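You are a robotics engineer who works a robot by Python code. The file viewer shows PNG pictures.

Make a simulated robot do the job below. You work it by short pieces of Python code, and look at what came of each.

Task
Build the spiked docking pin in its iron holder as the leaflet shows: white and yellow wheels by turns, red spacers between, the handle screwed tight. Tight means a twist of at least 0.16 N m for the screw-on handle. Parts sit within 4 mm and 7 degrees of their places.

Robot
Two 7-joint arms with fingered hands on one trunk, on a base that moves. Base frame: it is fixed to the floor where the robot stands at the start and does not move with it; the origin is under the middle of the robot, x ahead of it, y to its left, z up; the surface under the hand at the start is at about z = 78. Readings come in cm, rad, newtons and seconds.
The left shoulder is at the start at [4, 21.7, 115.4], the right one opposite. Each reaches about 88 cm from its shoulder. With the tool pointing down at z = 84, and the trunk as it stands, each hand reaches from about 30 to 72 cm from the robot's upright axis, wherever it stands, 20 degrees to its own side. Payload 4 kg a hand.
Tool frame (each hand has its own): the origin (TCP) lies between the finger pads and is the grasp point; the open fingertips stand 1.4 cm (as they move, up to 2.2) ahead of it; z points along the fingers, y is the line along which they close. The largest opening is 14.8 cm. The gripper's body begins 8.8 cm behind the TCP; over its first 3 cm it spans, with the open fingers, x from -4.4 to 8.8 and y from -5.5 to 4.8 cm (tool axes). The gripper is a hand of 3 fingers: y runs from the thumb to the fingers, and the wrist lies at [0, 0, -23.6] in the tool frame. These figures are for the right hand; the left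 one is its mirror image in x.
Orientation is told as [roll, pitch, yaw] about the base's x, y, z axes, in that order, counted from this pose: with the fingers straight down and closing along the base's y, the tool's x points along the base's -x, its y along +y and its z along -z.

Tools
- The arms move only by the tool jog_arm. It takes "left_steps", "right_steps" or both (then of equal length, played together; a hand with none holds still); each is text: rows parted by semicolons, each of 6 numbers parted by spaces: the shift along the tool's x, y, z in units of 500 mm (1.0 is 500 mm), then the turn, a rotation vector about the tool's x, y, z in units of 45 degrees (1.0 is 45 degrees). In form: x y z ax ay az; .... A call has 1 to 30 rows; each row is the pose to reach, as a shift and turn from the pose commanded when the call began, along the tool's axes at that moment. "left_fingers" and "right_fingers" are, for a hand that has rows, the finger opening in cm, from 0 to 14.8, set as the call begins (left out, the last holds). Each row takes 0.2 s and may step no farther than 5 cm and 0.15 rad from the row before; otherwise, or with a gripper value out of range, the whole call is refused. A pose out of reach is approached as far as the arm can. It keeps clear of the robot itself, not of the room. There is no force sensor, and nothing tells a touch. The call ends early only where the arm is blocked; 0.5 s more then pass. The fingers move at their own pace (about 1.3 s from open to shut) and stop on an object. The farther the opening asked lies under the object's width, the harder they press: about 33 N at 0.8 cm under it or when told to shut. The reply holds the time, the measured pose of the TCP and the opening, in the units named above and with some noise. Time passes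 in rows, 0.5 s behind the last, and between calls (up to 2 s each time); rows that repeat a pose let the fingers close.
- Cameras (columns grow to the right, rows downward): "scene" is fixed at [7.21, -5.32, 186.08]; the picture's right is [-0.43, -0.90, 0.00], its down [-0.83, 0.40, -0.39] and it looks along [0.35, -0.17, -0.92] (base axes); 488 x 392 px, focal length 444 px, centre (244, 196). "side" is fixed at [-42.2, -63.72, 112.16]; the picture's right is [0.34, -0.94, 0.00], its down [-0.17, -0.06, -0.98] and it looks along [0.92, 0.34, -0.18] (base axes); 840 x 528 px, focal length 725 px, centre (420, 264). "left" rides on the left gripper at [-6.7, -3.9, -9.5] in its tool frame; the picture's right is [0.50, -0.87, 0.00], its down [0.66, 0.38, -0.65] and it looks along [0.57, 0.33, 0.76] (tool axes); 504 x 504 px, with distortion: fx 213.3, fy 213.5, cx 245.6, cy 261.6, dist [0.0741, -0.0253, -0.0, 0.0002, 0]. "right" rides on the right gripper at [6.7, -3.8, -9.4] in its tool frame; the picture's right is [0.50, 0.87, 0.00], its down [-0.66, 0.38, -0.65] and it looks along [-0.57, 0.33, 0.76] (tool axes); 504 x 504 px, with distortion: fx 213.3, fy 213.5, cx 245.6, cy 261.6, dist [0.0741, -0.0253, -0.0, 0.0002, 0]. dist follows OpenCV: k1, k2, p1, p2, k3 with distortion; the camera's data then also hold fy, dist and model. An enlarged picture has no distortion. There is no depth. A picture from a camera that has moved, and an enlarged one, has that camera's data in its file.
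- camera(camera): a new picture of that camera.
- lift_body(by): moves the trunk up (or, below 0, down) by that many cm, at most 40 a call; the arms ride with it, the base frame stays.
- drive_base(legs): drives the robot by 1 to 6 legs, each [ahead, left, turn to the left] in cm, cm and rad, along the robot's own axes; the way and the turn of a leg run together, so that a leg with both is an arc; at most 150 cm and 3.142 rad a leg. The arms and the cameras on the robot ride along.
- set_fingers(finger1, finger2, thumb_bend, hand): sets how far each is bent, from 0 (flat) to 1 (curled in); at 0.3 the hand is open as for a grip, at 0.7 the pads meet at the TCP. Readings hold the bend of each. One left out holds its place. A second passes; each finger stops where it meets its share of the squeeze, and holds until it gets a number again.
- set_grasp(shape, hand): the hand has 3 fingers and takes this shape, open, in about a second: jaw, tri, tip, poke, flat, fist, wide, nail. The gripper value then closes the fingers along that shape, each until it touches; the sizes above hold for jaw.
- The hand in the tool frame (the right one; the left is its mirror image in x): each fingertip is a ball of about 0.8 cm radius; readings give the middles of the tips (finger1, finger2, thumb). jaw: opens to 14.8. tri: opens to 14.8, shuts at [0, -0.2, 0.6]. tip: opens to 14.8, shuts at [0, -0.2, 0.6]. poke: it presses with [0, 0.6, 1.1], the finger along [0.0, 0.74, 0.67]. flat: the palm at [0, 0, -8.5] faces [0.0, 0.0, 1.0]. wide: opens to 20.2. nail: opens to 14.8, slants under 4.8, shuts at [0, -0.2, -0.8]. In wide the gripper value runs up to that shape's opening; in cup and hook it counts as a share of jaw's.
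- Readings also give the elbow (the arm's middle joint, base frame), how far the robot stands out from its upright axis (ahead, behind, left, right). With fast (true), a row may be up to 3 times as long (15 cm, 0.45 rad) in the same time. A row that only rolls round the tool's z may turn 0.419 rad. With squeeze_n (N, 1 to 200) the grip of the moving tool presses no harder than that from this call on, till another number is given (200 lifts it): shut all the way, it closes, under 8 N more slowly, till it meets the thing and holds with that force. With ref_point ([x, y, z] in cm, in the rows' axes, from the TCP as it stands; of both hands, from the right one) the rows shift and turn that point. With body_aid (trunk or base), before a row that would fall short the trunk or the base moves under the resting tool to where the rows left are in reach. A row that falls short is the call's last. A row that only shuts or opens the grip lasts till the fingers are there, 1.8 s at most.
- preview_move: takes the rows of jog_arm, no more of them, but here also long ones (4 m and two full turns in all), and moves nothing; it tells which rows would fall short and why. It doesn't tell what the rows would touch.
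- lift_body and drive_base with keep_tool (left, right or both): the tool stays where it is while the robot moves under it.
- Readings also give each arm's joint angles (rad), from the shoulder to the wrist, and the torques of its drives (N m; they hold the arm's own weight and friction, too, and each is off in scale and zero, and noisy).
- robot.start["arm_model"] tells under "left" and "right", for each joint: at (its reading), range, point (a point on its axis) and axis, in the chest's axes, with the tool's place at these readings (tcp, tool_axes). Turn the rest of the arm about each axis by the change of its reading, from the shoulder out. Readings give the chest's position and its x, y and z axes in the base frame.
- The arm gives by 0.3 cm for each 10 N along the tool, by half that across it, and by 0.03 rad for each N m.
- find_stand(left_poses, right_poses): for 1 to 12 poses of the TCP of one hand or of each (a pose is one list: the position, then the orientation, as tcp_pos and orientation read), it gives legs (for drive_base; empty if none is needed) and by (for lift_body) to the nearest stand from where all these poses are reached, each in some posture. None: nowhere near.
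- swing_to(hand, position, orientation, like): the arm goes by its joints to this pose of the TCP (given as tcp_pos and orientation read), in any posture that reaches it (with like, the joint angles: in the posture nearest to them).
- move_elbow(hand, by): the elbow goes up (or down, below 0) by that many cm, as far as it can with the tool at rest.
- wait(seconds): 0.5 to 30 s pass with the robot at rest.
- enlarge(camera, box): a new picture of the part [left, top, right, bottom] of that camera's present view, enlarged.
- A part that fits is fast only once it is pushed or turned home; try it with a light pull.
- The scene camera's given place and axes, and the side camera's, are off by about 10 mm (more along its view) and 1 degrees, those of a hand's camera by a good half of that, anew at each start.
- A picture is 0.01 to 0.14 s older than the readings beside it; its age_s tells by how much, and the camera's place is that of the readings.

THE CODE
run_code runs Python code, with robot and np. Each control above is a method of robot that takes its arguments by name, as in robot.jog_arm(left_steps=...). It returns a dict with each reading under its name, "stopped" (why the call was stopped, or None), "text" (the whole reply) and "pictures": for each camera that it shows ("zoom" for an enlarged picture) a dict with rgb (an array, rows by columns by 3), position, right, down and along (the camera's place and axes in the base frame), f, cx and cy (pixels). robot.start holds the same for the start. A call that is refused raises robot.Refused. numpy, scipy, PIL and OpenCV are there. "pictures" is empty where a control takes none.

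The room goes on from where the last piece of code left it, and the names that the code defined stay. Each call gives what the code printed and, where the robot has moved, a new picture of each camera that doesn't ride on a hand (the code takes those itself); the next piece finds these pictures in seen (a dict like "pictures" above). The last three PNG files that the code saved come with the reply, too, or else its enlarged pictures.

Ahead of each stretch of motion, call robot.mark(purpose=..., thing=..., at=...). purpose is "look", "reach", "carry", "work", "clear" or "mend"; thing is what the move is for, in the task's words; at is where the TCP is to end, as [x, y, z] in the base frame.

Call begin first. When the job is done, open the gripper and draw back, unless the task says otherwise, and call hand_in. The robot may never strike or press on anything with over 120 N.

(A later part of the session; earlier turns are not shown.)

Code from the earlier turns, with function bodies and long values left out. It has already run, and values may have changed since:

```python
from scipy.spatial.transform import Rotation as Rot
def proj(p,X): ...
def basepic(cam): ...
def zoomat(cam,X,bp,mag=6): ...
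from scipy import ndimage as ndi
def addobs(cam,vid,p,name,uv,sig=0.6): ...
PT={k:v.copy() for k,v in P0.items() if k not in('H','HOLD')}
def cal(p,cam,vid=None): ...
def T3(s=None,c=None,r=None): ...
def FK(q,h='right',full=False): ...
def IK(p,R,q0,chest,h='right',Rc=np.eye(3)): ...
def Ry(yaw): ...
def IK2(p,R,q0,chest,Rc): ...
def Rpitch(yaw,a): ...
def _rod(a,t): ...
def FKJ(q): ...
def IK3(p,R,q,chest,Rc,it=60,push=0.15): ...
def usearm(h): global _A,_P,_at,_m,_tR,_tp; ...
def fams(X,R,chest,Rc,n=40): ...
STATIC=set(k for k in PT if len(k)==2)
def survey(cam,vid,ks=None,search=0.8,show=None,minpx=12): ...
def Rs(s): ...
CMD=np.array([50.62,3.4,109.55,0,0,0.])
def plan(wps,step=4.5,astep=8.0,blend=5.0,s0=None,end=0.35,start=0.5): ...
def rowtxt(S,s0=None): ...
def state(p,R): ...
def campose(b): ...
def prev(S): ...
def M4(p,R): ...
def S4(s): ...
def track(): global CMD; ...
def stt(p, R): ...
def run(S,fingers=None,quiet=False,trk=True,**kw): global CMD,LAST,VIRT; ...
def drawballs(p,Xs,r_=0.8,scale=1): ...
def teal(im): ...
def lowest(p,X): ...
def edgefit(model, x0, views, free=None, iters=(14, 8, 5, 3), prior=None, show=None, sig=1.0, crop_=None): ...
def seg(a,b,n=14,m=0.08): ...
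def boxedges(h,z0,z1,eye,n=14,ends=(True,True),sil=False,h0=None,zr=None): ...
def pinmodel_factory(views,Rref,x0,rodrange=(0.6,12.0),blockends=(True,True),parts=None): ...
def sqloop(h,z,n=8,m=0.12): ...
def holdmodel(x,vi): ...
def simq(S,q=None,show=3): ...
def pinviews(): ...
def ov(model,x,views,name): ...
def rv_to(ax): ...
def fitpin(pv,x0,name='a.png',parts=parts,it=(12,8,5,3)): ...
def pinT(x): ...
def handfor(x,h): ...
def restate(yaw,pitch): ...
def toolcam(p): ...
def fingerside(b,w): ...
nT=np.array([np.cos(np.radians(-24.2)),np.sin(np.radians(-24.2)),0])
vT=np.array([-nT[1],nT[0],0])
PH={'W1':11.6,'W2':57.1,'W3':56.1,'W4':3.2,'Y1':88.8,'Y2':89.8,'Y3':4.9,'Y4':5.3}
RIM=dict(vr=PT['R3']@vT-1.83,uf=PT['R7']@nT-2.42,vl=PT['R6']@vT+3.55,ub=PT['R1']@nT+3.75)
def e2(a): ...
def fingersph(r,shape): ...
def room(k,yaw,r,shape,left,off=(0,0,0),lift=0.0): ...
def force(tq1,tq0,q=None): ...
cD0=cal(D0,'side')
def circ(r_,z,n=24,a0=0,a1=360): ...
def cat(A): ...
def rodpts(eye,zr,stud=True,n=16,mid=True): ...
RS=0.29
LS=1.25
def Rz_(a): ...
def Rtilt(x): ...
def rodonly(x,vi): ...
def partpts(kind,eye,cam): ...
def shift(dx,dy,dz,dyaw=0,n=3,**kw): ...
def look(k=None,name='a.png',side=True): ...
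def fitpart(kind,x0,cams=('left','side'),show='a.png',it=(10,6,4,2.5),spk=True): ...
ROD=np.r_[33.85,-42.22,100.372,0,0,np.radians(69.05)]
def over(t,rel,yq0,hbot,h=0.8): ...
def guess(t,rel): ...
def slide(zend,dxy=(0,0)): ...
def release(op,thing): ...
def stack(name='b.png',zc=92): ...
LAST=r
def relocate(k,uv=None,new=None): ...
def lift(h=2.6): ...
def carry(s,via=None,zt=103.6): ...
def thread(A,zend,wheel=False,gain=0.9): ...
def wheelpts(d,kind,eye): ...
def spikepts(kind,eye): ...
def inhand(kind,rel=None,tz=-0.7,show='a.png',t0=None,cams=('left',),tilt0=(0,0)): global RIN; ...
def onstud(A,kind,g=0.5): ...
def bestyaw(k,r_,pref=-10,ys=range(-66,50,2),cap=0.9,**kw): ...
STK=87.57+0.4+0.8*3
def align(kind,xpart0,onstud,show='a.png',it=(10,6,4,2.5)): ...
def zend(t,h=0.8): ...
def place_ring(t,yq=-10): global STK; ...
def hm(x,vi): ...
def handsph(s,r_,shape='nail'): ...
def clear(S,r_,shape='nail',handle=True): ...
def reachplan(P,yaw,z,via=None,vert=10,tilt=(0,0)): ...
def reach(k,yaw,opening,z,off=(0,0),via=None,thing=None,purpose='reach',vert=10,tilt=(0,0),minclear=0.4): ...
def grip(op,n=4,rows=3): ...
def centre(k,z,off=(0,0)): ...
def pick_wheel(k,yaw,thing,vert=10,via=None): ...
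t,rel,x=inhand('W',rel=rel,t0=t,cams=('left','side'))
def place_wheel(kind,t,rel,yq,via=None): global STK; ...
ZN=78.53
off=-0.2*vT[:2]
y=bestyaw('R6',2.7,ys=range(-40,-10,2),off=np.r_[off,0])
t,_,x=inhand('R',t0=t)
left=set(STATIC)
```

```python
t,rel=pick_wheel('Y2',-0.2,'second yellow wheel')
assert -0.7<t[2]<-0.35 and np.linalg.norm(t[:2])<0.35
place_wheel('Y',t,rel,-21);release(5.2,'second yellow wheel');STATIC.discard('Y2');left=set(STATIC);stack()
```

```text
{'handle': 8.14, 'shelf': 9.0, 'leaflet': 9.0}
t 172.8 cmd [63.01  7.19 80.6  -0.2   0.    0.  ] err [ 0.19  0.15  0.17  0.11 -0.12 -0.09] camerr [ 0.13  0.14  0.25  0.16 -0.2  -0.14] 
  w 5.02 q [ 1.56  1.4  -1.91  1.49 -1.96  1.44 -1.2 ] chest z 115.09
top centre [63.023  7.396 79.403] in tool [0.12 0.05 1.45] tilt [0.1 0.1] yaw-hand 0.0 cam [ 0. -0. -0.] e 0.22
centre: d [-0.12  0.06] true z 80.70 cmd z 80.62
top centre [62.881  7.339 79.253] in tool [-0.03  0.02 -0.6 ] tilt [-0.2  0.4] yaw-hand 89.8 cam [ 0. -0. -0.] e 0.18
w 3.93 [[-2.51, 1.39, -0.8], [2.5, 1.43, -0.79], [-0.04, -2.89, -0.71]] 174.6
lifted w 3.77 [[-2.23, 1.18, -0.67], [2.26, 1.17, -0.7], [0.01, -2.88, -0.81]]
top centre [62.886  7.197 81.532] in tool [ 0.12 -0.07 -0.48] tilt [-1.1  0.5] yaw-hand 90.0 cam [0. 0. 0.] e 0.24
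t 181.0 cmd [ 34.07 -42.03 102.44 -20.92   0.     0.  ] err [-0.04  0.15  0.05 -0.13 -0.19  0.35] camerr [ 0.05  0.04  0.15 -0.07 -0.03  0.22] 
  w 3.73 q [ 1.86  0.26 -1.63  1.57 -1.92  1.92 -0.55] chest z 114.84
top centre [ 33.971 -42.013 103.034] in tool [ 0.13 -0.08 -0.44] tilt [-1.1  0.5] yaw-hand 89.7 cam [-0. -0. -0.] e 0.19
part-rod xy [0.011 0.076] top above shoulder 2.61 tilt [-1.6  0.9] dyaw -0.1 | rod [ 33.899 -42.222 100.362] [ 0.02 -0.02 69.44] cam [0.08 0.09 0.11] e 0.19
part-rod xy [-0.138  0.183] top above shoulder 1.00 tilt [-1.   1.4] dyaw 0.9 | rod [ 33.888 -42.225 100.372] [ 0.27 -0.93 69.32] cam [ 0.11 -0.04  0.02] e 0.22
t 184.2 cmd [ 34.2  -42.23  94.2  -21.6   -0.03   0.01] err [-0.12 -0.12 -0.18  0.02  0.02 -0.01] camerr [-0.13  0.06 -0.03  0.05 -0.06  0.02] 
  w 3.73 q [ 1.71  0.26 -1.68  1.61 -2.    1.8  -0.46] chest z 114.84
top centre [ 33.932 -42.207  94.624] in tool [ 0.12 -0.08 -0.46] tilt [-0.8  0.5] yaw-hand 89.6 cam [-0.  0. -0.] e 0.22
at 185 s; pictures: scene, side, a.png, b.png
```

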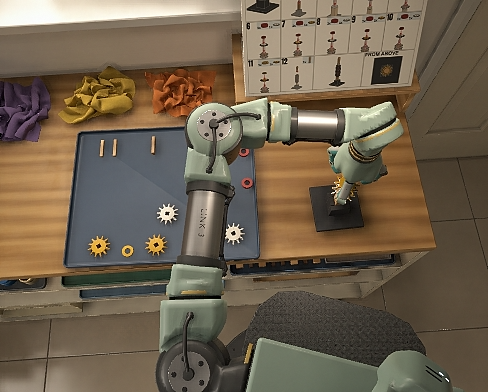

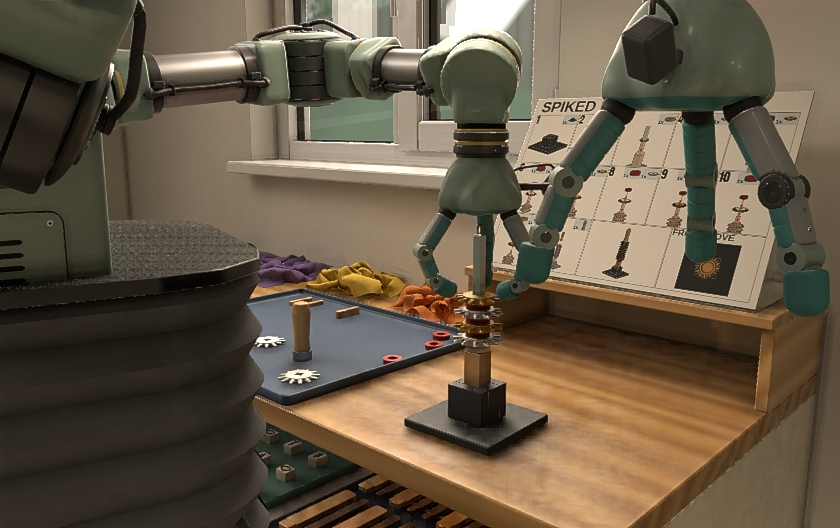

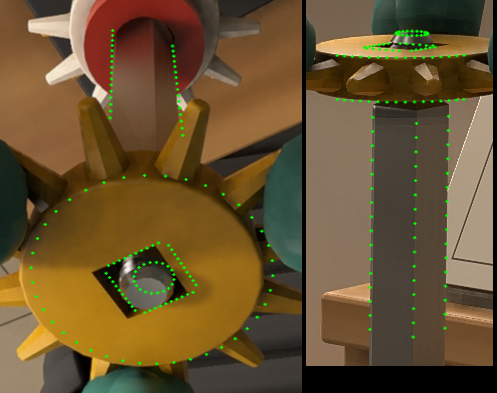

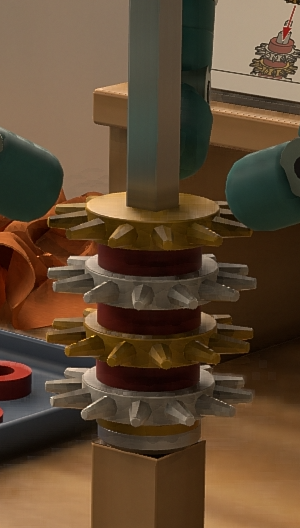

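```python
def support(model,x,views):
    tot=0
    for vi,v in enumerate(views):
        im=ndi.gaussian_filter(np.asarray(v['rgb']).astype(float),(1,1,0));P,Tn=model(x,vi);uv=proj(v,P).reshape(-1,2);t=proj(v,P+0.01*Tn).reshape(-1,2)-uv;t/=np.linalg.norm(t,axis=1,keepdims=True);nn=np.c_[-t[:,1],t[:,0]]
        s=lambda Q:np.stack([ndi.map_coordinates(im[...,c],[Q[:,1]-.5,Q[:,0]-.5],order=1,mode='nearest') for c in range(3)],-1)
        g=np.linalg.norm(np.sqrt(s(uv+nn)+4)-np.sqrt(s(uv-nn)+4),axis=1);tot+=np.minimum(g,1.0).sum()
    return tot
def align(kind,xpart0,onstud,show='a.png',it=(12,8,5,3,2.5)):
    b=basepic('left');cb=cal(b,'left')
    zl=cal(zoomat('left',xpart0[:3]-[0,0,1.2],cb,3.6),'left');zs=cal(zoomat('side',xpart0[:3]-[0,0,1.5],cD0,6),'side');vs=[zl,zs]
    x0=np.r_[xpart0,ROD,0,0,0]
    ep=[Rtilt(x0[3:6]).T@(v['position']-x0[:3]) for v in vs];er=[Rtilt(x0[9:12]).T@(v['position']-x0[6:9]) for v in vs]
    pp=[partpts(kind,ep[i],c) for i,c in enumerate(('left','side'))]
    zb=min(xpart0[2]-ROD[2]-1.3,-0.3);zlo=STK-ROD[2]+0.35;zh=min(xpart0[2]-ROD[2]-(4.2 if kind in'WY' else 3),-0.5)
    def rp_(i,a,b_,stud,mid):
        if a-b_>0.3: return rodpts(er[i],(a,b_),stud=stud,mid=mid,n=int(np.clip((a-b_)*5,4,16)))
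        return circ(RS,LS,20) if stud else (np.zeros((0,3)),np.zeros((0,3)))
    rp=[rp_(0,zh,zlo,onstud,False),rp_(1,zb,max(zlo,zb-4),True,True)]
    def model(x,vi):
        R1_=Rtilt(x[3:6]);R2_=Rtilt(x[9:12]);P=np.vstack([pp[vi][0]@R1_.T+x[:3],rp[vi][0]@R2_.T+x[6:9]]);T=np.vstack([pp[vi][1]@R1_.T,rp[vi][1]@R2_.T])
        return (P+x[12:15] if vi==0 else P),T
    def prior(x): return np.r_[x[12:15]/0.15,(x[6:9]-ROD[:3])/[0.04,0.1,0.05],(x[9:11]-ROD[3:5])/0.002,(x[11]-ROD[5])/0.02,(x[3:5]-x0[3:5])/0.02,(x[5]-x0[5])/(0.03 if kind in'WY' else 1e-3)]
    c=[]
    for dc in([0.05,0.05,0.05],[0.05,0.17,0.05],[0.05,-0.07,0.05],[0.05,0.05,0.19],[0.05,0.05,-0.09],[0.17,0.05,0.05],[-0.07,0.05,0.05]):
        y=x0.copy();y[12:15]=dc;y[:3]-=dc;y,e=edgefit(model,y,vs,iters=it[1:],prior=prior);c.append((support(model,y,vs),y))
    c.sort(key=lambda a:-a[0]);x,e=edgefit(model,c[0][1],vs,iters=(2.5,),prior=prior,show=show,crop_=30)
    ax=Rtilt(x[9:12])[:,2];cc_=x[:3]-Rtilt(x[3:6])[:,2]*{'B':0.2}.get(kind,0.4);on=x[6:9]+ax*(cc_[2]-x[8])/ax[2]
    dy=(np.degrees(x[5]-x[11])+45)%90-45
    print('part-rod xy',(cc_-on)[:2].round(3),'above %.2f'%(x[2]-x[8]),'tilt',np.degrees(x[3:5]).round(1),'dyaw %.1f'%dy,'| rod',x[6:9],np.degrees(x[9:12]).round(2),'cam',x[12:15].round(2),'e %.2f'%e,'sup',[int(a[0]) for a in c])
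    return dict(x=x,off=(cc_-on)[:2],h=x[2]-x[8],dyaw=dy,tilt=np.degrees(x[3:5]),e=e)
def onstud(A,kind,g=0.5):
    d=np.r_[-g*A['off'],1.03-A['h']];pc_,Rc_=campose(basepic('left'));t0=Rc_.T@(A['x'][:3]+A['x'][12:15]-pc_);shift(*d,quiet=True)
    t,rel,x=inhand(kind,rel=np.degrees(A['x'][5])-CMD[3],t0=t0,show=None)
    return align(kind,x[:6],True)
ROD[:2]=[33.89,-42.215];ROD[5]=np.radians(69.3)
for k,y,dirn in(('R2',-84.2,vT),('R3',-84.2,vT),('R3',35.8,vT),('R7',-54.2,nT),('R7',65.8,nT)):
    print(k,y,[(d,round(room(k,y,2.8,'nail',left,off=d*dirn,lift=0.1)[0],2),room(k,y,2.8,'nail',left,off=d*dirn,lift=0.1)[1]) for d in(0.7,1.0,1.3,1.6)],clear(reachplan(PT[k][:2]+dirn[:2],y,ZN,vert=12),2.8))
```

```text
R2 -84.2 [(0.7, np.float64(-0.03), 'rim'), (1.0, np.float64(0.19), 'rim'), (1.3, np.float64(0.44), 'rim'), (1.6, np.float64(0.7), 'rim')] {'handle': 9.0, 'shelf': 1.88, 'leaflet': 2.68}
R3 -84.2 [(0.7, np.float64(-0.35), 'rim'), (1.0, np.float64(-0.14), 'rim'), (1.3, np.float64(0.04), 'rim'), (1.6, np.float64(0.27), 'rim')] {'handle': 6.26, 'shelf': 9.0, 'leaflet': 9.0}
R3 35.8 [(0.7, np.float64(-0.35), 'rim'), (1.0, np.float64(-0.14), 'rim'), (1.3, np.float64(0.04), 'rim'), (1.6, np.float64(0.27), 'rim')] {'handle': 6.26, 'shelf': 8.74, 'leaflet': 9.0}
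R7 -54.2 [(0.7, np.float64(0.03), 'rim'), (1.0, np.float64(0.26), 'rim'), (1.3, np.float64(0.52), 'rim'), (1.6, np.float64(0.79), 'rim')] {'handle': 2.0, 'shelf': 9.0, 'leaflet': 9.0}
R7 65.8 [(0.7, np.float64(0.03), 'rim'), (1.0, np.float64(0.26), 'rim'), (1.3, np.float64(0.52), 'rim'), (1.6, np.float64(0.79), 'rim')] {'handle': 2.0, 'shelf': 9.0, 'leaflet': 9.0}
at 185 s; pictures: none, as the robot has not moved
```

```python
off=1.0*vT[:2]
r=reach('R2',-84.2,4.0,80.6,off=off,thing='fourth red spacer',vert=10);centre('R2',78.62,off)
pc_,Rc_=campose(basepic('left'));t,_,x=inhand('R',t0=Rc_.T@(PT['R2']-pc_),show=None);print(Rs(CMD)@t@vT,LAST['left_fingertips']);look(None,'b.png')
```

```text
{'handle': 9.0, 'shelf': 1.88, 'leaflet': 2.68}
t 189.3 cmd [ 59.02 -27.48  80.6  -84.2    0.     0.  ] err [-0.11  0.02  0.04  0.09  0.24 -0.02] camerr [-0.12 -0.12 -0.05  0.02  0.29  0.02] 
  w 3.97 q [ 1.55  0.64 -1.92  1.24 -1.88  1.46 -2.17] chest z 114.94
top centre [ 58.724 -28.33   79.132] in tool [-0.7  -0.24  1.42] tilt [ 0.5 -0.8] yaw-hand 84.2 cam [-0.  0. -0.] e 0.19
centre: d [0.24 0.19] true z 80.67 cmd z 80.60
top centre [ 58.748 -28.198  79.118] in tool [-0.81 -0.45 -0.71] tilt [ 0.5 -0.4] yaw-hand 0.1 cam [-0. -0. -0.] e 0.20
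-0.9261509136120022 [[-2.41, 1.27, -0.8], [2.44, 1.5, -0.8], [0.05, -2.79, -0.85]]
at 190 s; pictures: scene, side, b.png
```

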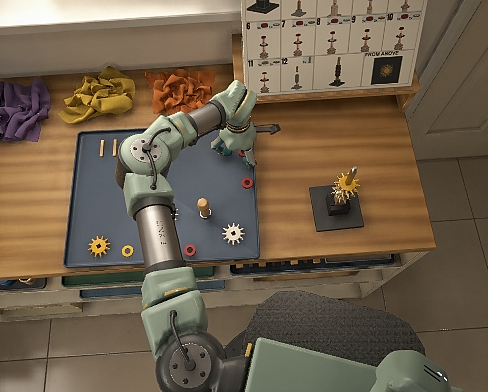

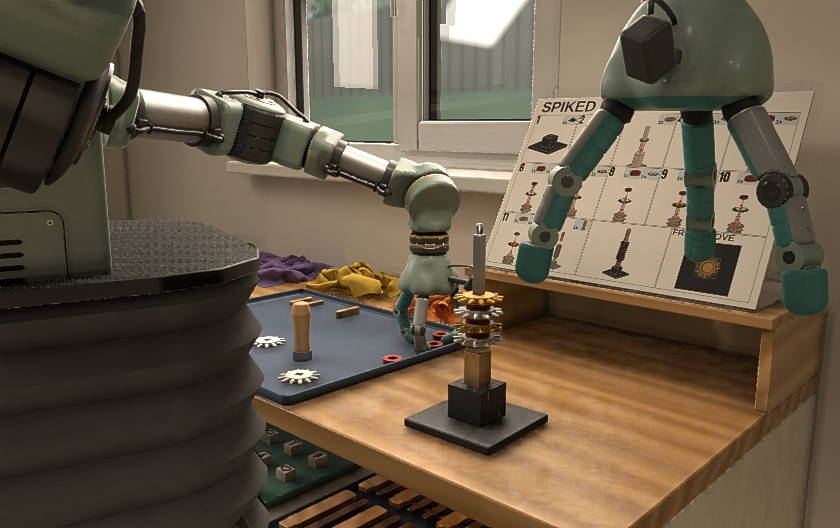

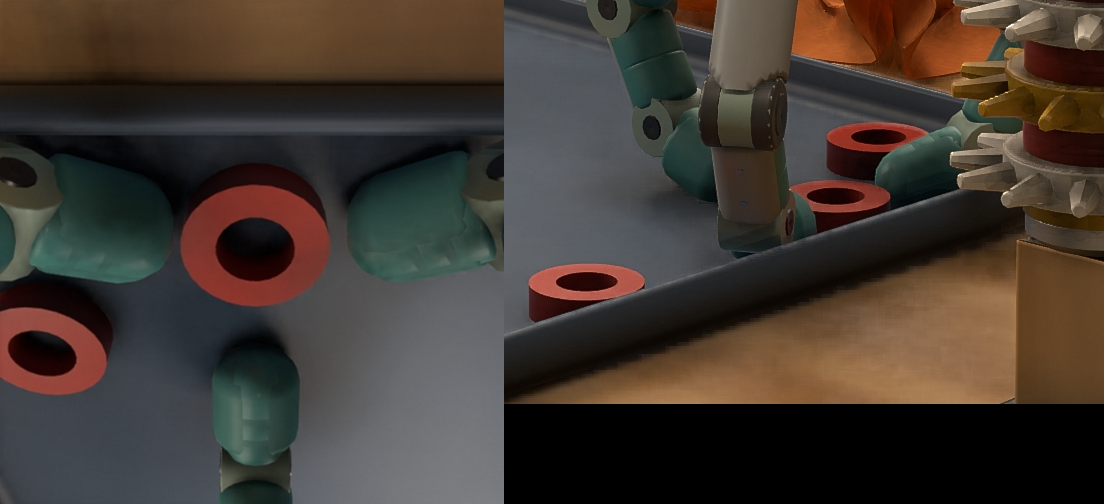

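```python
def draw(dirn,dist,op=3.1):
    robot.mark(purpose='work',thing='red spacer: draw it away from the rim',at=[float(v) for v in CMD[:3]+dirn*dist])
    return run([CMD+np.r_[dirn*dist*a,0,0,0] for a in(0,0,0.2,0.6,0.9,1)],fingers=op,squeeze_n=8,trk=False)
dirn=vT-0.15*nT;dirn/=np.linalg.norm(dirn)
r=draw(dirn,1.25);print(r['left_fingertips'])
t,_,x=inhand('R',t0=t,show=None);print('from rim',x[:3]@vT-RIM['vr']);look(None,'b.png')
```

```text
t 192.6 cmd [ 59.57 -26.11  78.55 -84.2    0.01   0.01] err [-0.05 -0.03 -0.03 -0.03  0.21 -0.02] camerr [-0.07 -0.15  0.04  0.07  0.24  0.01] 
  w 3.0 q [ 1.51  0.66 -1.92  1.23 -1.88  1.42 -2.18] chest z 114.94
[[-1.96, 1.02, -0.74], [1.82, 1.12, -0.93], [0.05, -2.46, -0.75]]
top centre [ 59.013 -26.915  79.232] in tool [-0.6  -0.55 -0.65] tilt [ 0.8 -0.5] yaw-hand 90.0 cam [-0.  0.  0.] e 0.19
from rim 3.846363724510104
at 193 s; pictures: scene, side, b.png
```

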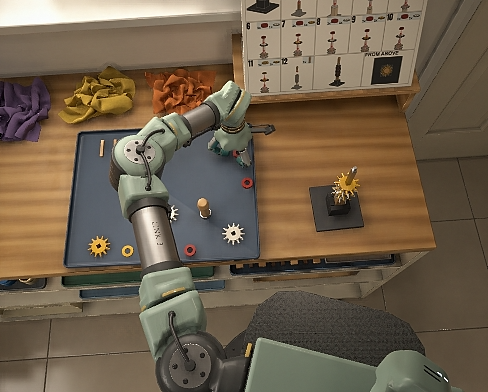

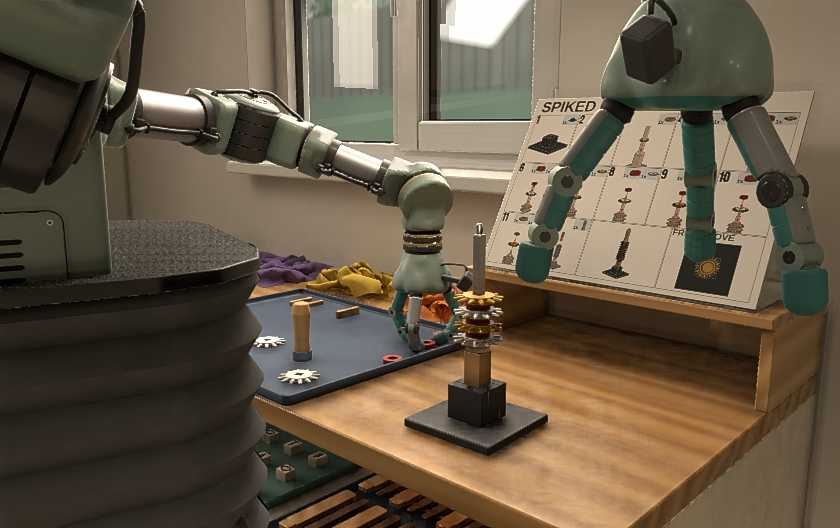

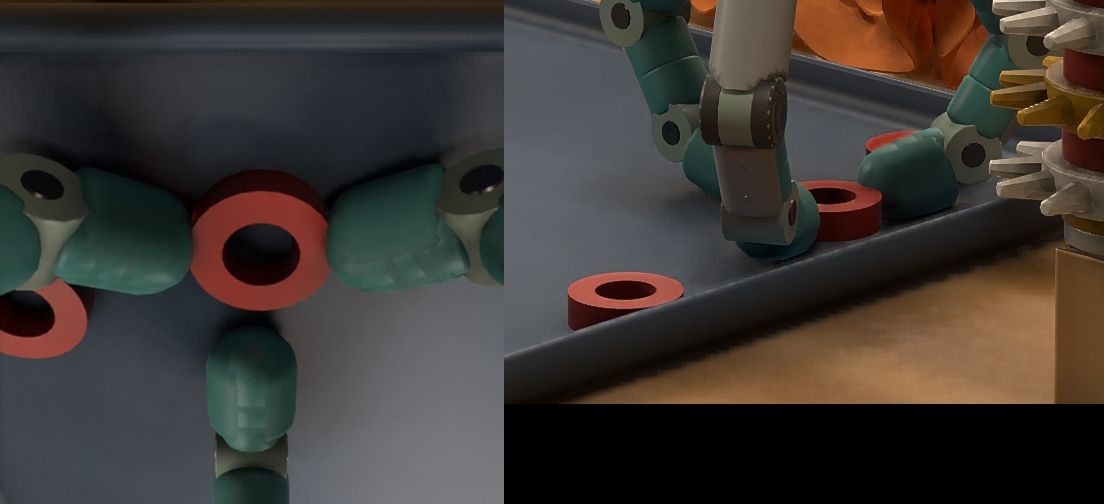

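```python
def recentre(t,thing):
    v=Rs(CMD)@t;d=np.r_[v[:2],ZN-(79.255-v[2])];d[2]=np.clip(d[2],-0.2,0.1)
    robot.mark(purpose='reach',thing=thing,at=[float(a) for a in CMD[:3]+d])
    run([CMD+np.r_[d*a,0,0,0] for a in(0,0.4,0.8,1)],fingers=3.7,trk=False,quiet=True)
    t,_,x=inhand('R',show=None);assert np.linalg.norm(t[:2])<0.45 and -0.95<t[2]<-0.6;return t
t=recentre(t,'fourth red spacer')
grip(2.15,3);robot.mark(purpose='carry',thing='fourth red spacer onto the pin',at=[34.0,-42.0,94.2])
lift();t,_,x=inhand('R',t0=t)
```

```text
top centre [ 59.092 -26.836  79.213] in tool [-0.08  0.03 -0.73] tilt [ 0.5 -0.4] yaw-hand 89.9 cam [-0.  0. -0.] e 0.33
w 2.47 [[-1.65, 1.03, -0.83], [1.65, 0.84, -0.87], [0.0, -2.08, -0.83]] 195.7
lifted w 2.47 [[-1.65, 1.03, -0.83], [1.65, 0.84, -0.87], [-0.02, -2.09, -0.77]]
top centre [ 58.93  -26.574  81.893] in tool [ 0.12 -0.04 -0.75] tilt [ 0.6 -1.5] yaw-hand 0.0 cam [-0.  0.  0.] e 0.11
at 197 s; pictures: scene, side, a.png
```

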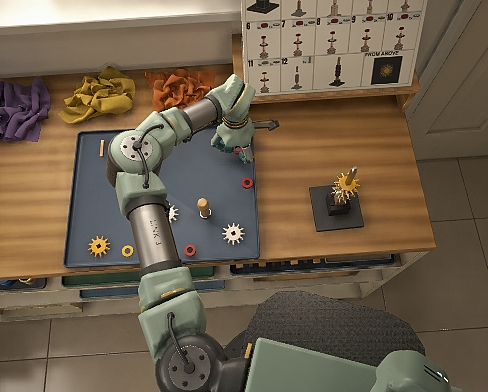

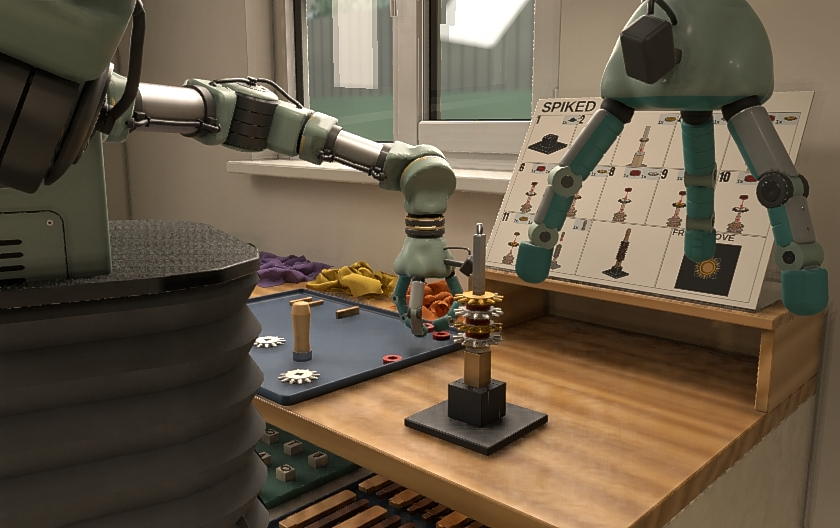

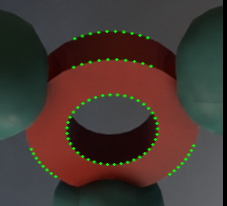

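```python
def carry(s,via=None,zt=103.6,zv=89):
    d=s[:2]-CMD[:2];u=d/np.linalg.norm(d);low=CMD[2]<86
    w=([[CMD[0],CMD[1],zv,*CMD[3:]]] if low else [])+(via or [])+[[*(s[:2]-u*8.5),zt,*s[3:]],[*s[:2],zt,*s[3:]]]
    bl=([6] if low else [])+[6]*len(via or [])+[4,1.0]
    S=plan(w+[[*s[:2],zt-1.05,*s[3:]]],blend=bl,step=4.3,end=0.2,start=0.3);L_=zt-1.05-s[2]
    if L_>0.05:
        n=int(np.ceil(L_/0.75));S=np.vstack([S]+[S[-1]-[0,0,L_*(i+1)/n,0,0,0] for i in range(n)])
    c=clear(np.vstack([CMD,S]),2.8);print(c);assert min(c.values())>0.5
    return run(S)
def place_ring(t,yq=-10,**kw):
    global STK
    r=carry(over(t,None,yq,0.3),**kw);assert 2.2<r['left_gripper_width']<2.9
    t,_,x=inhand('R',t0=t,show=None);A=align('R',x[:6],True)
    assert np.linalg.norm(A['off'])<0.35 and 0.85<A['h']<1.4 and np.abs(A['tilt']).max()<4
    r=thread(A,zend(t));t2,_,x=inhand('R',t0=t,show=None);assert abs(t2[2]-t[2])<0.3 and r['left_gripper_width']>2.2
    STK+=0.8
print(STK,zend(t));place_ring(t,-26);release(5.05,'fourth red spacer');STATIC.discard('R2');left=set(STATIC);stack(zc=95)
for k in ('W3','W4','Y3','Y4'):
    out=[]
    for yq in((-6,-36) if k[0]=='W' else(-21,9)):
        for m in(-1,0,1):
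            yp=yq-69.3+PH[k]+90*m
            if -85<yp<85: rm=room(k,yp,3.35,'nail',left);out.append(f"q{yq} p{yp:.0f}: {rm[0]:.2f} {rm[1]} h{clear(reachplan(PT[k][:2],yp,78.6,vert=12),3.35)['handle']}")
    print(k,*out,sep=' | ')
```

```text
93.57 94.2
{'handle': 9.0, 'shelf': 2.12, 'leaflet': 2.91}
t 201.0 cmd [ 34.07 -42.08 100.72 -26.     0.     0.  ] err [-0.15 -0.1  -0.05 -0.03 -0.05  0.05] camerr [-0.07 -0.16 -0.09 -0.07  0.15 -0.09] 
  w 2.47 q [ 1.84  0.26 -1.66  1.58 -1.92  1.87 -0.61] chest z 115.15
top centre [ 33.904 -42.237 101.398] in tool [ 0.09 -0.04 -0.76] tilt [ 1.3 -0.4] yaw-hand 0.1 cam [ 0. -0.  0.] e 0.16
part-rod xy [-0.02  -0.067] above 1.09 tilt [ 1.3 -0.9] dyaw -5.1 | rod [ 33.895 -42.233 100.421] [ 0.01 -0.01 69.11] cam [ 0.04  0.07 -0.11] e 0.26 sup [225, 203, 202, 201, 201, 192, 189]
t 203.3 cmd [ 34.07 -42.04  94.2  -26.    -0.    -0.01] err [-0.09 -0.    0.03  0.02  0.06  0.04] camerr [-0.09 -0.    0.06 -0.05  0.14 -0.06] 
  w 2.46 q [ 1.72  0.27 -1.7   1.62 -1.98  1.78 -0.53] chest z 115.15
top centre [ 33.863 -42.079  95.039] in tool [ 0.09 -0.09 -0.78] tilt [ 3.2 -2.4] yaw-hand 0.0 cam [-0.  0. -0.] e 0.20
W3 | q-6 p-19: 0.31 Y4 h0.53 | q-6 p71: 1.70 handle h1.75 | q-36 p-49: 1.70 handle h1.75 | q-36 p41: 3.06 Y4 h4.43
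W4 | q-6 p-72: 1.26 rim h3.64 | q-6 p18: 0.09 rim h1.07 | q-36 p-12: -0.25 handle h-0.2
Y3 | q-21 p5: -0.80 rim h9.0 | q9 p-55: 0.86 rim h9.0 | q9 p35: -0.37 rim h8.96
Y4 | q-21 p5: -0.86 rim h5.07 | q9 p-55: 0.48 W3 h3.46 | q9 p35: -0.68 rim h6.45
at 205 s; pictures: scene, side, a.png, b.png
```

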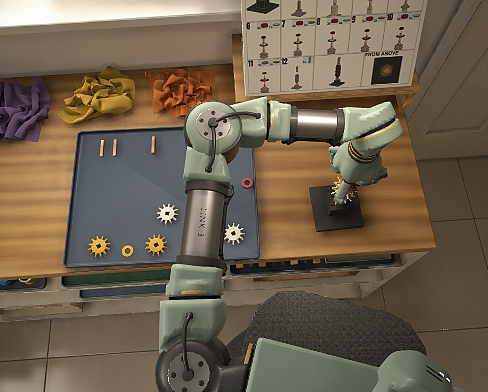

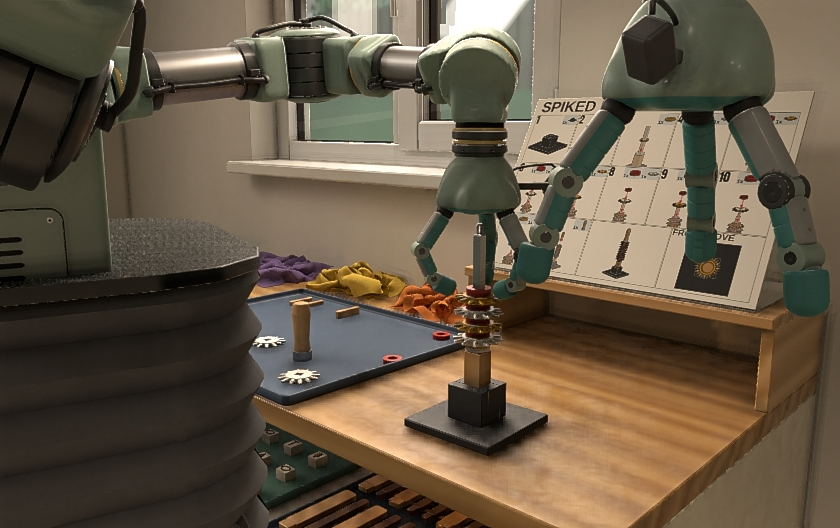

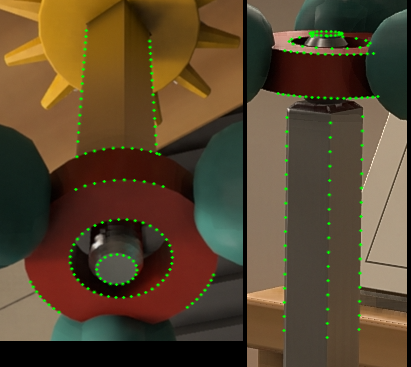

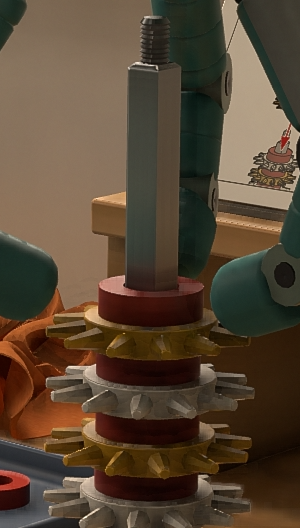

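```python
def place_wheel(kind,t,rel,yq,**kw):
    global STK
    r=carry(over(t,rel,yq,1.25+0.5),zt=104.6,**kw);assert 3.5<r['left_gripper_width']<4.5
    t,rel,x=inhand(kind,rel=rel,t0=t,show=None);A=align(kind,x[:6],False,show=None)
    assert np.linalg.norm(A['off'])<0.4 and abs(A['dyaw'])<4 and np.abs(A['tilt']).max()<3
    A=onstud(A,kind,0.7)
    assert np.linalg.norm(A['off'])<0.25 and abs(A['dyaw'])<3 and 0.8<A['h']<1.3
    r=thread(A,zend(t),wheel=True);t2,_,x=inhand(kind,rel=rel,t0=t,show=None);assert abs(t2[2]-t[2])<0.3
    STK+=0.8
t,rel=pick_wheel('W3',41.1,'third white wheel',vert=12)
assert -0.7<t[2]<-0.35 and np.linalg.norm(t[:2])<0.35
place_wheel('W',t,rel,-36,zv=91);release(5.2,'third white wheel');STATIC.discard('W3');left=set(STATIC);stack(zc=95)
```

```text
{'handle': 5.21, 'shelf': 9.0, 'leaflet': 9.0}
t 208.9 cmd [51.6  -3.24 80.6  41.1   0.    0.  ] err [-0.03  0.18  0.15  0.12  0.03 -0.25] camerr [-0.18  0.28 -0.04  0.15  0.04 -0.32] 
  w 5.01 q [ 1.46  1.36 -1.81  2.   -2.18  1.51  0.08] chest z 114.89
top centre [51.583 -3.144 79.216] in tool [ 0.   -0.24  1.34] tilt [-0. -0.] yaw-hand 17.3 cam [0. 0. 0.] e 0.15
centre: d [ 0.16 -0.19] true z 80.60 cmd z 80.61
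top centre [51.7   -3.258 79.312] in tool [-0.13  0.16 -0.63] tilt [-1.   0.2] yaw-hand 15.2 cam [-0. -0.  0.] e 0.23
w 3.86 [[-2.41, 1.3, -0.76], [2.41, 1.41, -0.83], [-0.05, -2.88, -0.83]] 210.9
lifted w 3.88 [[-2.4, 1.37, -0.83], [2.41, 1.41, -0.83], [-0.05, -2.88, -0.83]]
top centre [51.63  -3.366 81.847] in tool [ 0.11  0.06 -0.54] tilt [ 0.2 -0.1] yaw-hand 14.8 cam [-0.  0. -0.] e 0.15
{'handle': 5.04, 'shelf': 9.0, 'leaflet': 9.0}
t 216.9 cmd [ 33.99 -42.17 102.38 -35.51   0.     0.  ] err [ 0.01  0.08 -0.03 -0.02 -0.13  0.16] camerr [ 0.14  0.09 -0.06  0.04 -0.17  0.19] 
  w 3.86 q [ 1.88  0.25 -1.66  1.56 -1.88  1.89 -0.8 ] chest z 114.81
top centre [ 34.074 -41.936 102.796] in tool [ 0.13  0.09 -0.48] tilt [ 0.5 -0.1] yaw-hand 14.7 cam [-0.  0. -0.] e 0.26
part-rod xy [0.058 0.079] above 2.59 tilt [-0.3  0.4] dyaw 0.0 | rod [ 33.894 -42.229 100.362] [ 0.   -0.04 69.27] cam [ 0.15  0.13 -0.06] e 0.19 sup [213, 185, 185, 184, 183, 179, 160]
top centre [ 34.003 -42.085 101.278] in tool [ 0.12  0.09 -0.5 ] tilt [ 0.1 -0.3] yaw-hand 14.9 cam [-0. -0. -0.] e 0.24
part-rod xy [-0.001 -0.003] above 0.98 tilt [-0.2 -0.1] dyaw 0.4 | rod [ 33.894 -42.229 100.368] [ 0.05 -0.22 69.13] cam [ 0.13  0.11 -0.02] e 0.19 sup [219, 218, 217, 216, 216, 216, 193]
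t 220.6 cmd [ 33.95 -42.22  95.14 -35.8   -0.01  -0.01] err [ 0.01  0.13 -0.12  0.08 -0.18 -0.12] camerr [ 0.07  0.05 -0.12  0.15 -0.08 -0.09] 
  w 3.86 q [ 1.75  0.26 -1.71  1.61 -1.96  1.78 -0.71] chest z 114.81
top centre [ 33.974 -42.014  95.488] in tool [ 0.14  0.1  -0.47] tilt [1.  0.4] yaw-hand 14.7 cam [ 0.  0. -0.] e 0.29
at 222 s; pictures: scene, side, a.png, b.png
```

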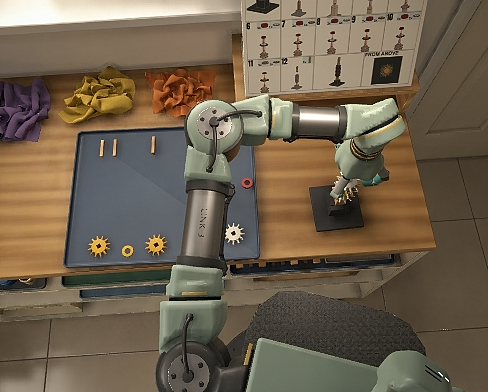

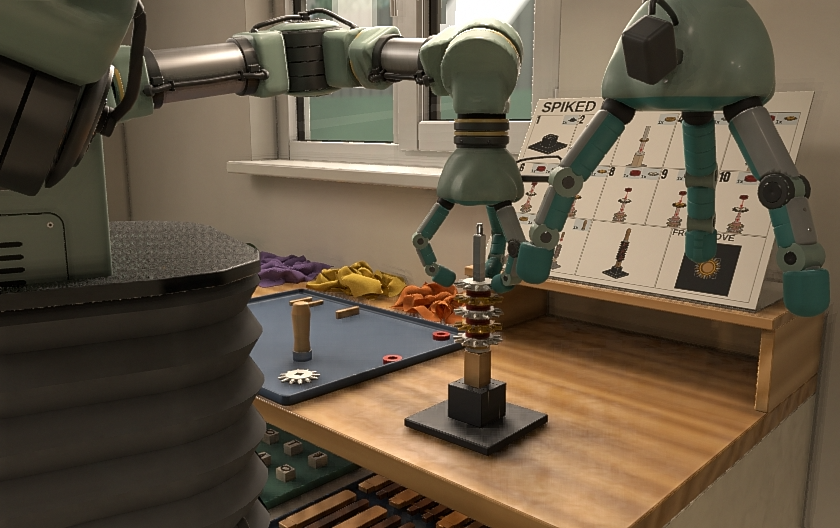

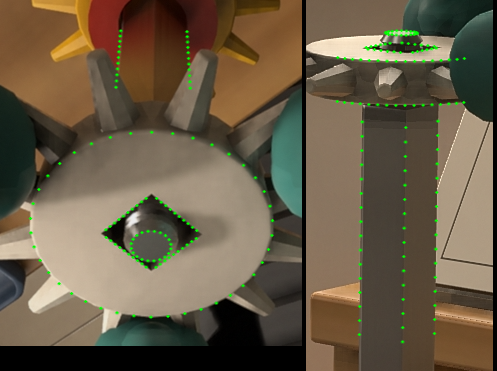

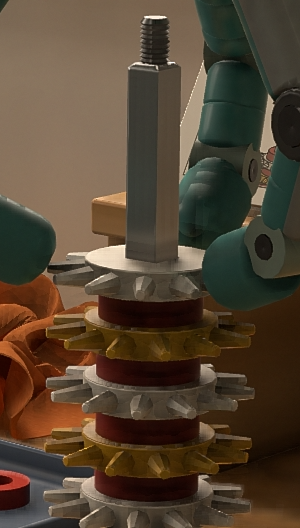

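```python
def centre(k,z,off=(0,0),op=None):
    pc_,Rc_=campose(basepic('left'));t,rel,x=inhand(k[0],rel=(PH.get(k,0)-CMD[3]),t0=Rc_.T@(PT[k]-pc_),show=None)
    v=Rs(CMD)@t;hz=PT[k][2]-v[2];d=v[:2]+off
    print('centre: d',d.round(2),'true z %.2f cmd z %.2f'%(hz,CMD[2]))
    assert np.linalg.norm(v[:2]+off)<0.7 and abs(hz-CMD[2])<0.4
    s=CMD+[0.8*d[0],0.8*d[1],0,0,0,0];dz=z-hz
    return run([s+[0,0,dz*a,0,0,0] for a in((0.45,0.8,1) if op is None else (0.2,0.5,0.82,1))],trk=False,quiet=True,fingers=op)
off=1.35*vT[:2]
r=reach('R3',-84.2,None,80.9,off=off,thing='fifth red spacer',vert=10);centre('R3',78.66,off,op=4.0)
pc_,Rc_=campose(basepic('left'));t,_,x=inhand('R',t0=Rc_.T@(PT['R3']-pc_),show=None);print(Rs(CMD)@t@vT,Rs(CMD)@t@nT,LAST['left_fingertips']);look(None,'b.png')
```

```text
{'handle': 5.94, 'shelf': 9.0, 'leaflet': 9.0}
t 224.7 cmd [ 50.52 -23.83  80.9  -84.2    0.     0.  ] err [0.12 0.07 0.09 0.04 0.18 0.15] camerr [ 0.07 -0.1   0.12 -0.01  0.14  0.13] 
  w 5.11 q [ 1.57  0.79 -1.92  1.71 -2.04  1.45 -1.82] chest z 115.24
top centre [ 50.132 -24.978  79.297] in tool [-1.   -0.56  1.73] tilt [ 0.3 -0.7] yaw-hand 84.1 cam [-0.  0.  0.] e 0.24
centre: d [0.09 0.18] true z 80.98 cmd z 80.91
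top centre [ 50.084 -24.961  79.238] in tool [-1.18 -0.62 -0.65] tilt [ 0.2 -0.4] yaw-hand 89.9 cam [-0. -0. -0.] e 0.29
-1.331109488383317 0.05411383519267827 [[-2.53, 1.41, -0.77], [2.44, 1.33, -0.82], [0.03, -2.82, -0.73]]
at 226 s; pictures: scene, side, b.png
```

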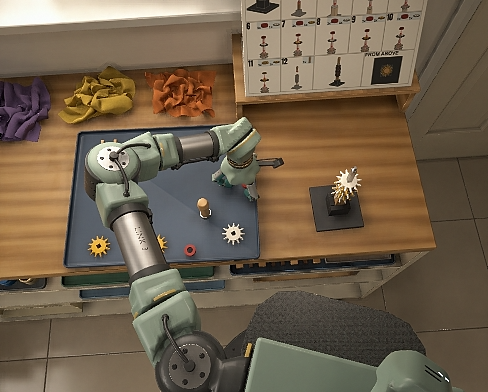

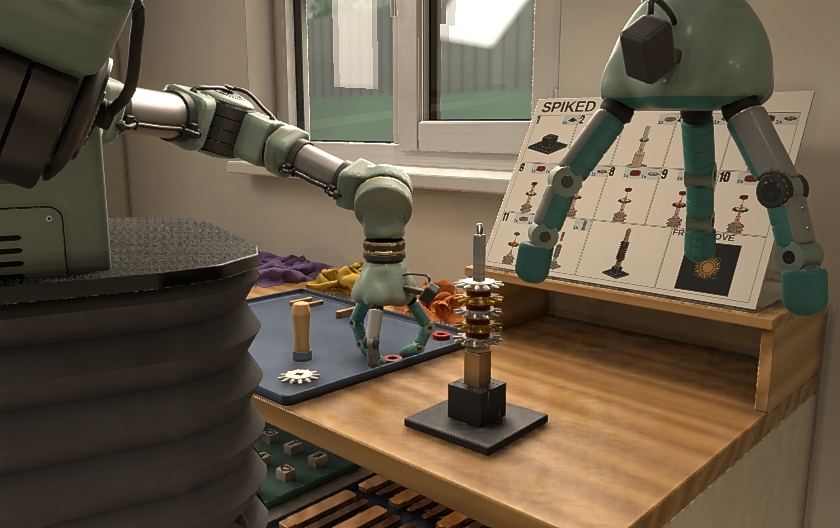

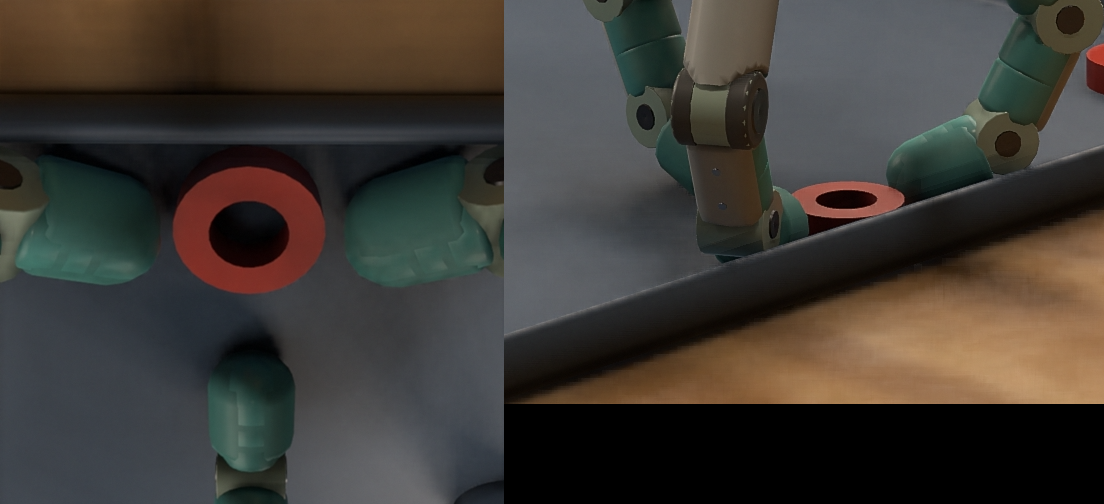

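```python
r=draw(vT,1.9,op=3.1);print(r['left_fingertips'])
t,_,x=inhand('R',t0=t,show=None);dr=x[:3]@vT-RIM['vr'];print('from rim',dr)
assert dr>3.3
t=recentre(t,'fifth red spacer')
grip(2.15,3);robot.mark(purpose='carry',thing='fifth red spacer onto the pin',at=[34.0,-42.0,95.7])
lift();t,_,x=inhand('R',t0=t)
```

```text
t 229.2 cmd [ 51.38 -21.95  78.59 -84.2    0.     0.01] err [-0.04  0.05  0.03  0.04  0.17  0.15] camerr [-0.06  0.01  0.05 -0.03  0.16  0.21] 
  w 2.9 q [ 1.52  0.83 -1.92  1.7  -2.05  1.4  -1.84] chest z 115.24
[[-1.96, 0.99, -0.82], [1.77, 1.04, -0.84], [-0.08, -2.34, -0.86]]
top centre [ 50.703 -23.044  79.259] in tool [-1.03 -0.73 -0.62] tilt [ 0.4 -0.5] yaw-hand 89.8 cam [-0.  0.  0.] e 0.21
from rim 3.971450349462456
top centre [ 50.705 -23.175  79.249] in tool [ 0.03 -0.07 -0.74] tilt [ 0.4 -0.2] yaw-hand 89.8 cam [-0.  0.  0.] e 0.26
w 2.67 [[-1.79, 0.98, -0.86], [1.78, 1.01, -0.8], [0.03, -2.09, -0.91]] 231.9
lifted w 2.61 [[-1.79, 0.98, -0.86], [1.78, 1.01, -0.8], [0.03, -2.09, -0.91]]
top centre [ 50.817 -23.     81.834] in tool [ 0.11  0.05 -0.76] tilt [0.4 0.3] yaw-hand 89.9 cam [ 0. -0. -0.] e 0.11
at 233 s; pictures: scene, side, a.png
```

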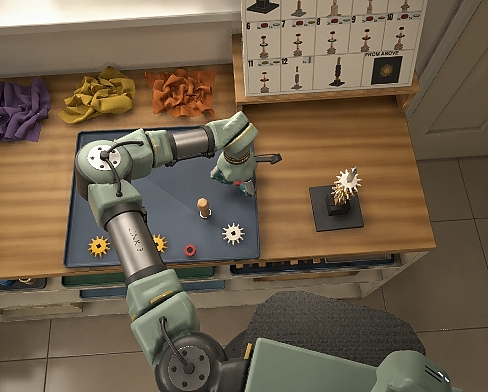

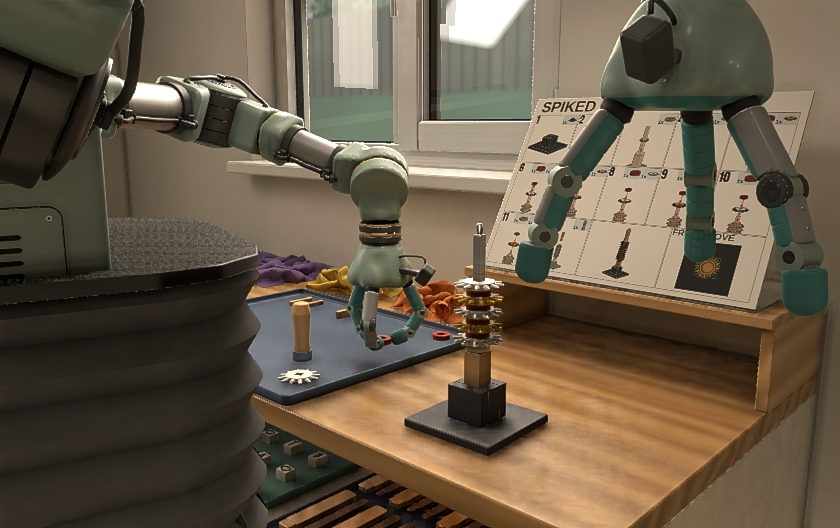

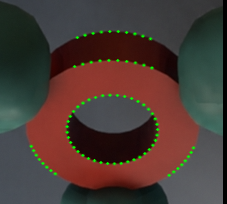

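```python
_clear0=clear
def clear(S,r_,shape='nail'):
    out=_clear0(S,r_,shape);S=np.atleast_2d(S);m=9
    for s in [a+(b-a)*t for a,b in zip(S[:-1],S[1:]) for t in(0,.33,.66)]:
        if np.linalg.norm(s[:2]-ROD[:2])<0.8: continue
        X,rad=handsph(s,r_,shape);d=np.linalg.norm(X[:,:2]-ROD[:2],axis=1)
        for rr,zz in((2.8,STK),(0.7,101.65)): m=min(m,(np.hypot(np.clip(d-rr,0,None),np.clip(X[:,2]-zz,0,None))-rad).min())
    out['pin']=round(float(m),2);return out
print(STK,zend(t));place_ring(t,-26,zv=91);release(5.05,'fifth red spacer');STATIC.discard('R3');left=set(STATIC);stack(zc=96)
for k in ('Y3','Y4'):
    for yp in(-55,65):
        print(k,yp,room(k,yp,3.35,'nail',left),clear(reachplan(PT[k][:2],yp,78.6,vert=12),3.35))
Q=simq(reachplan(PT['Y4'][:2],-55,78.6,vert=12))
```

```text
95.16999999999999 95.6626543881448
{'handle': 5.77, 'shelf': 9.0, 'leaflet': 9.0, 'pin': 1.9}
t 237.6 cmd [ 34.02 -42.16 100.71 -26.     0.     0.  ] err [ 0.09 -0.06 -0.07 -0.    0.13  0.22] camerr [ 0.06 -0.2   0.03  0.    0.02  0.15] 
  w 2.55 q [ 1.83  0.26 -1.66  1.57 -1.92  1.88 -0.61] chest z 115.21
top centre [ 33.999 -42.295 101.494] in tool [ 0.1   0.02 -0.75] tilt [0.2 0.5] yaw-hand 89.9 cam [ 0. -0. -0.] e 0.09
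part-rod xy [ 0.057 -0.138] above 1.11 tilt [-0.   0.4] dyaw -5.0 | rod [ 33.895 -42.233 100.396] [ 0.03  0.   69.05] cam [0.06 0.06 0.01] e 0.20 sup [222, 222, 222, 222, 221, 221, 201]
t 239.5 cmd [ 33.97 -42.04  95.67 -25.99   0.    -0.  ] err [ 0.   -0.18 -0.05  0.05 -0.03  0.26] camerr [-0.04 -0.15 -0.03  0.07  0.04  0.18] 
  w 2.54 q [ 1.74  0.26 -1.68  1.61 -1.98  1.81 -0.54] chest z 115.21
top centre [ 33.877 -42.158  96.432] in tool [ 0.06  0.01 -0.79] tilt [-0.4 -0.1] yaw-hand 89.8 cam [-0.  0.  0.] e 0.11
Y3 -55 (np.float64(0.8858208022875735), 'rim') {'handle': 9.0, 'shelf': 9.0, 'leaflet': 9.0, 'pin': 1.41}
Y3 65 (np.float64(0.8858208022875735), 'rim') {'handle': 9.0, 'shelf': 9.0, 'leaflet': 9.0, 'pin': 1.4}
Y4 -55 (np.float64(0.5526670703998613), 'rim') {'handle': 3.46, 'shelf': 9.0, 'leaflet': 9.0, 'pin': 1.41}
Y4 65 (np.float64(0.5526670703998613), 'rim') {'handle': 6.79, 'shelf': 9.0, 'leaflet': 9.0, 'pin': 1.41}
0 [ 34. -42.  98. -26.  -0.  -0.] [ 1.77  0.26 -1.68  1.58 -1.95  1.83 -0.58] elb [ 43. -16. 122.]
3 [ 36. -36. 103. -29.   0.   0.] [ 1.9   0.43 -1.65  1.76 -1.89  1.91 -0.67] elb [ 45.  -9. 126.]
6 [ 39. -24. 100. -37.   0.   0.] [ 1.88  0.77 -1.7   2.1  -1.93  1.86 -0.79] elb [ 48.   2. 123.]
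9 [ 42. -12.  96. -45.   0.   0.] [ 1.89  1.13 -1.82  2.29 -2.02  1.84 -1.09] elb [ 46.  15. 120.]
12 [ 45.  -1.  91. -53.   0.   0.] [ 1.92  1.52 -1.95  2.32 -2.17  1.86 -1.58] elb [ 40.  27. 116.]
15 [ 45.   2.  81. -55.   0.   0.] [ 1.71  1.55 -2.13  2.23 -2.26  1.47 -1.52] elb [ 39.  28. 114.]
17 [ 45.   2.  79. -55.   0.   0.] [ 1.65  1.52 -2.16  2.2  -2.27  1.38 -1.47] elb [ 39.  27. 114.]
at 241 s; pictures: scene, side, a.png, b.png
```

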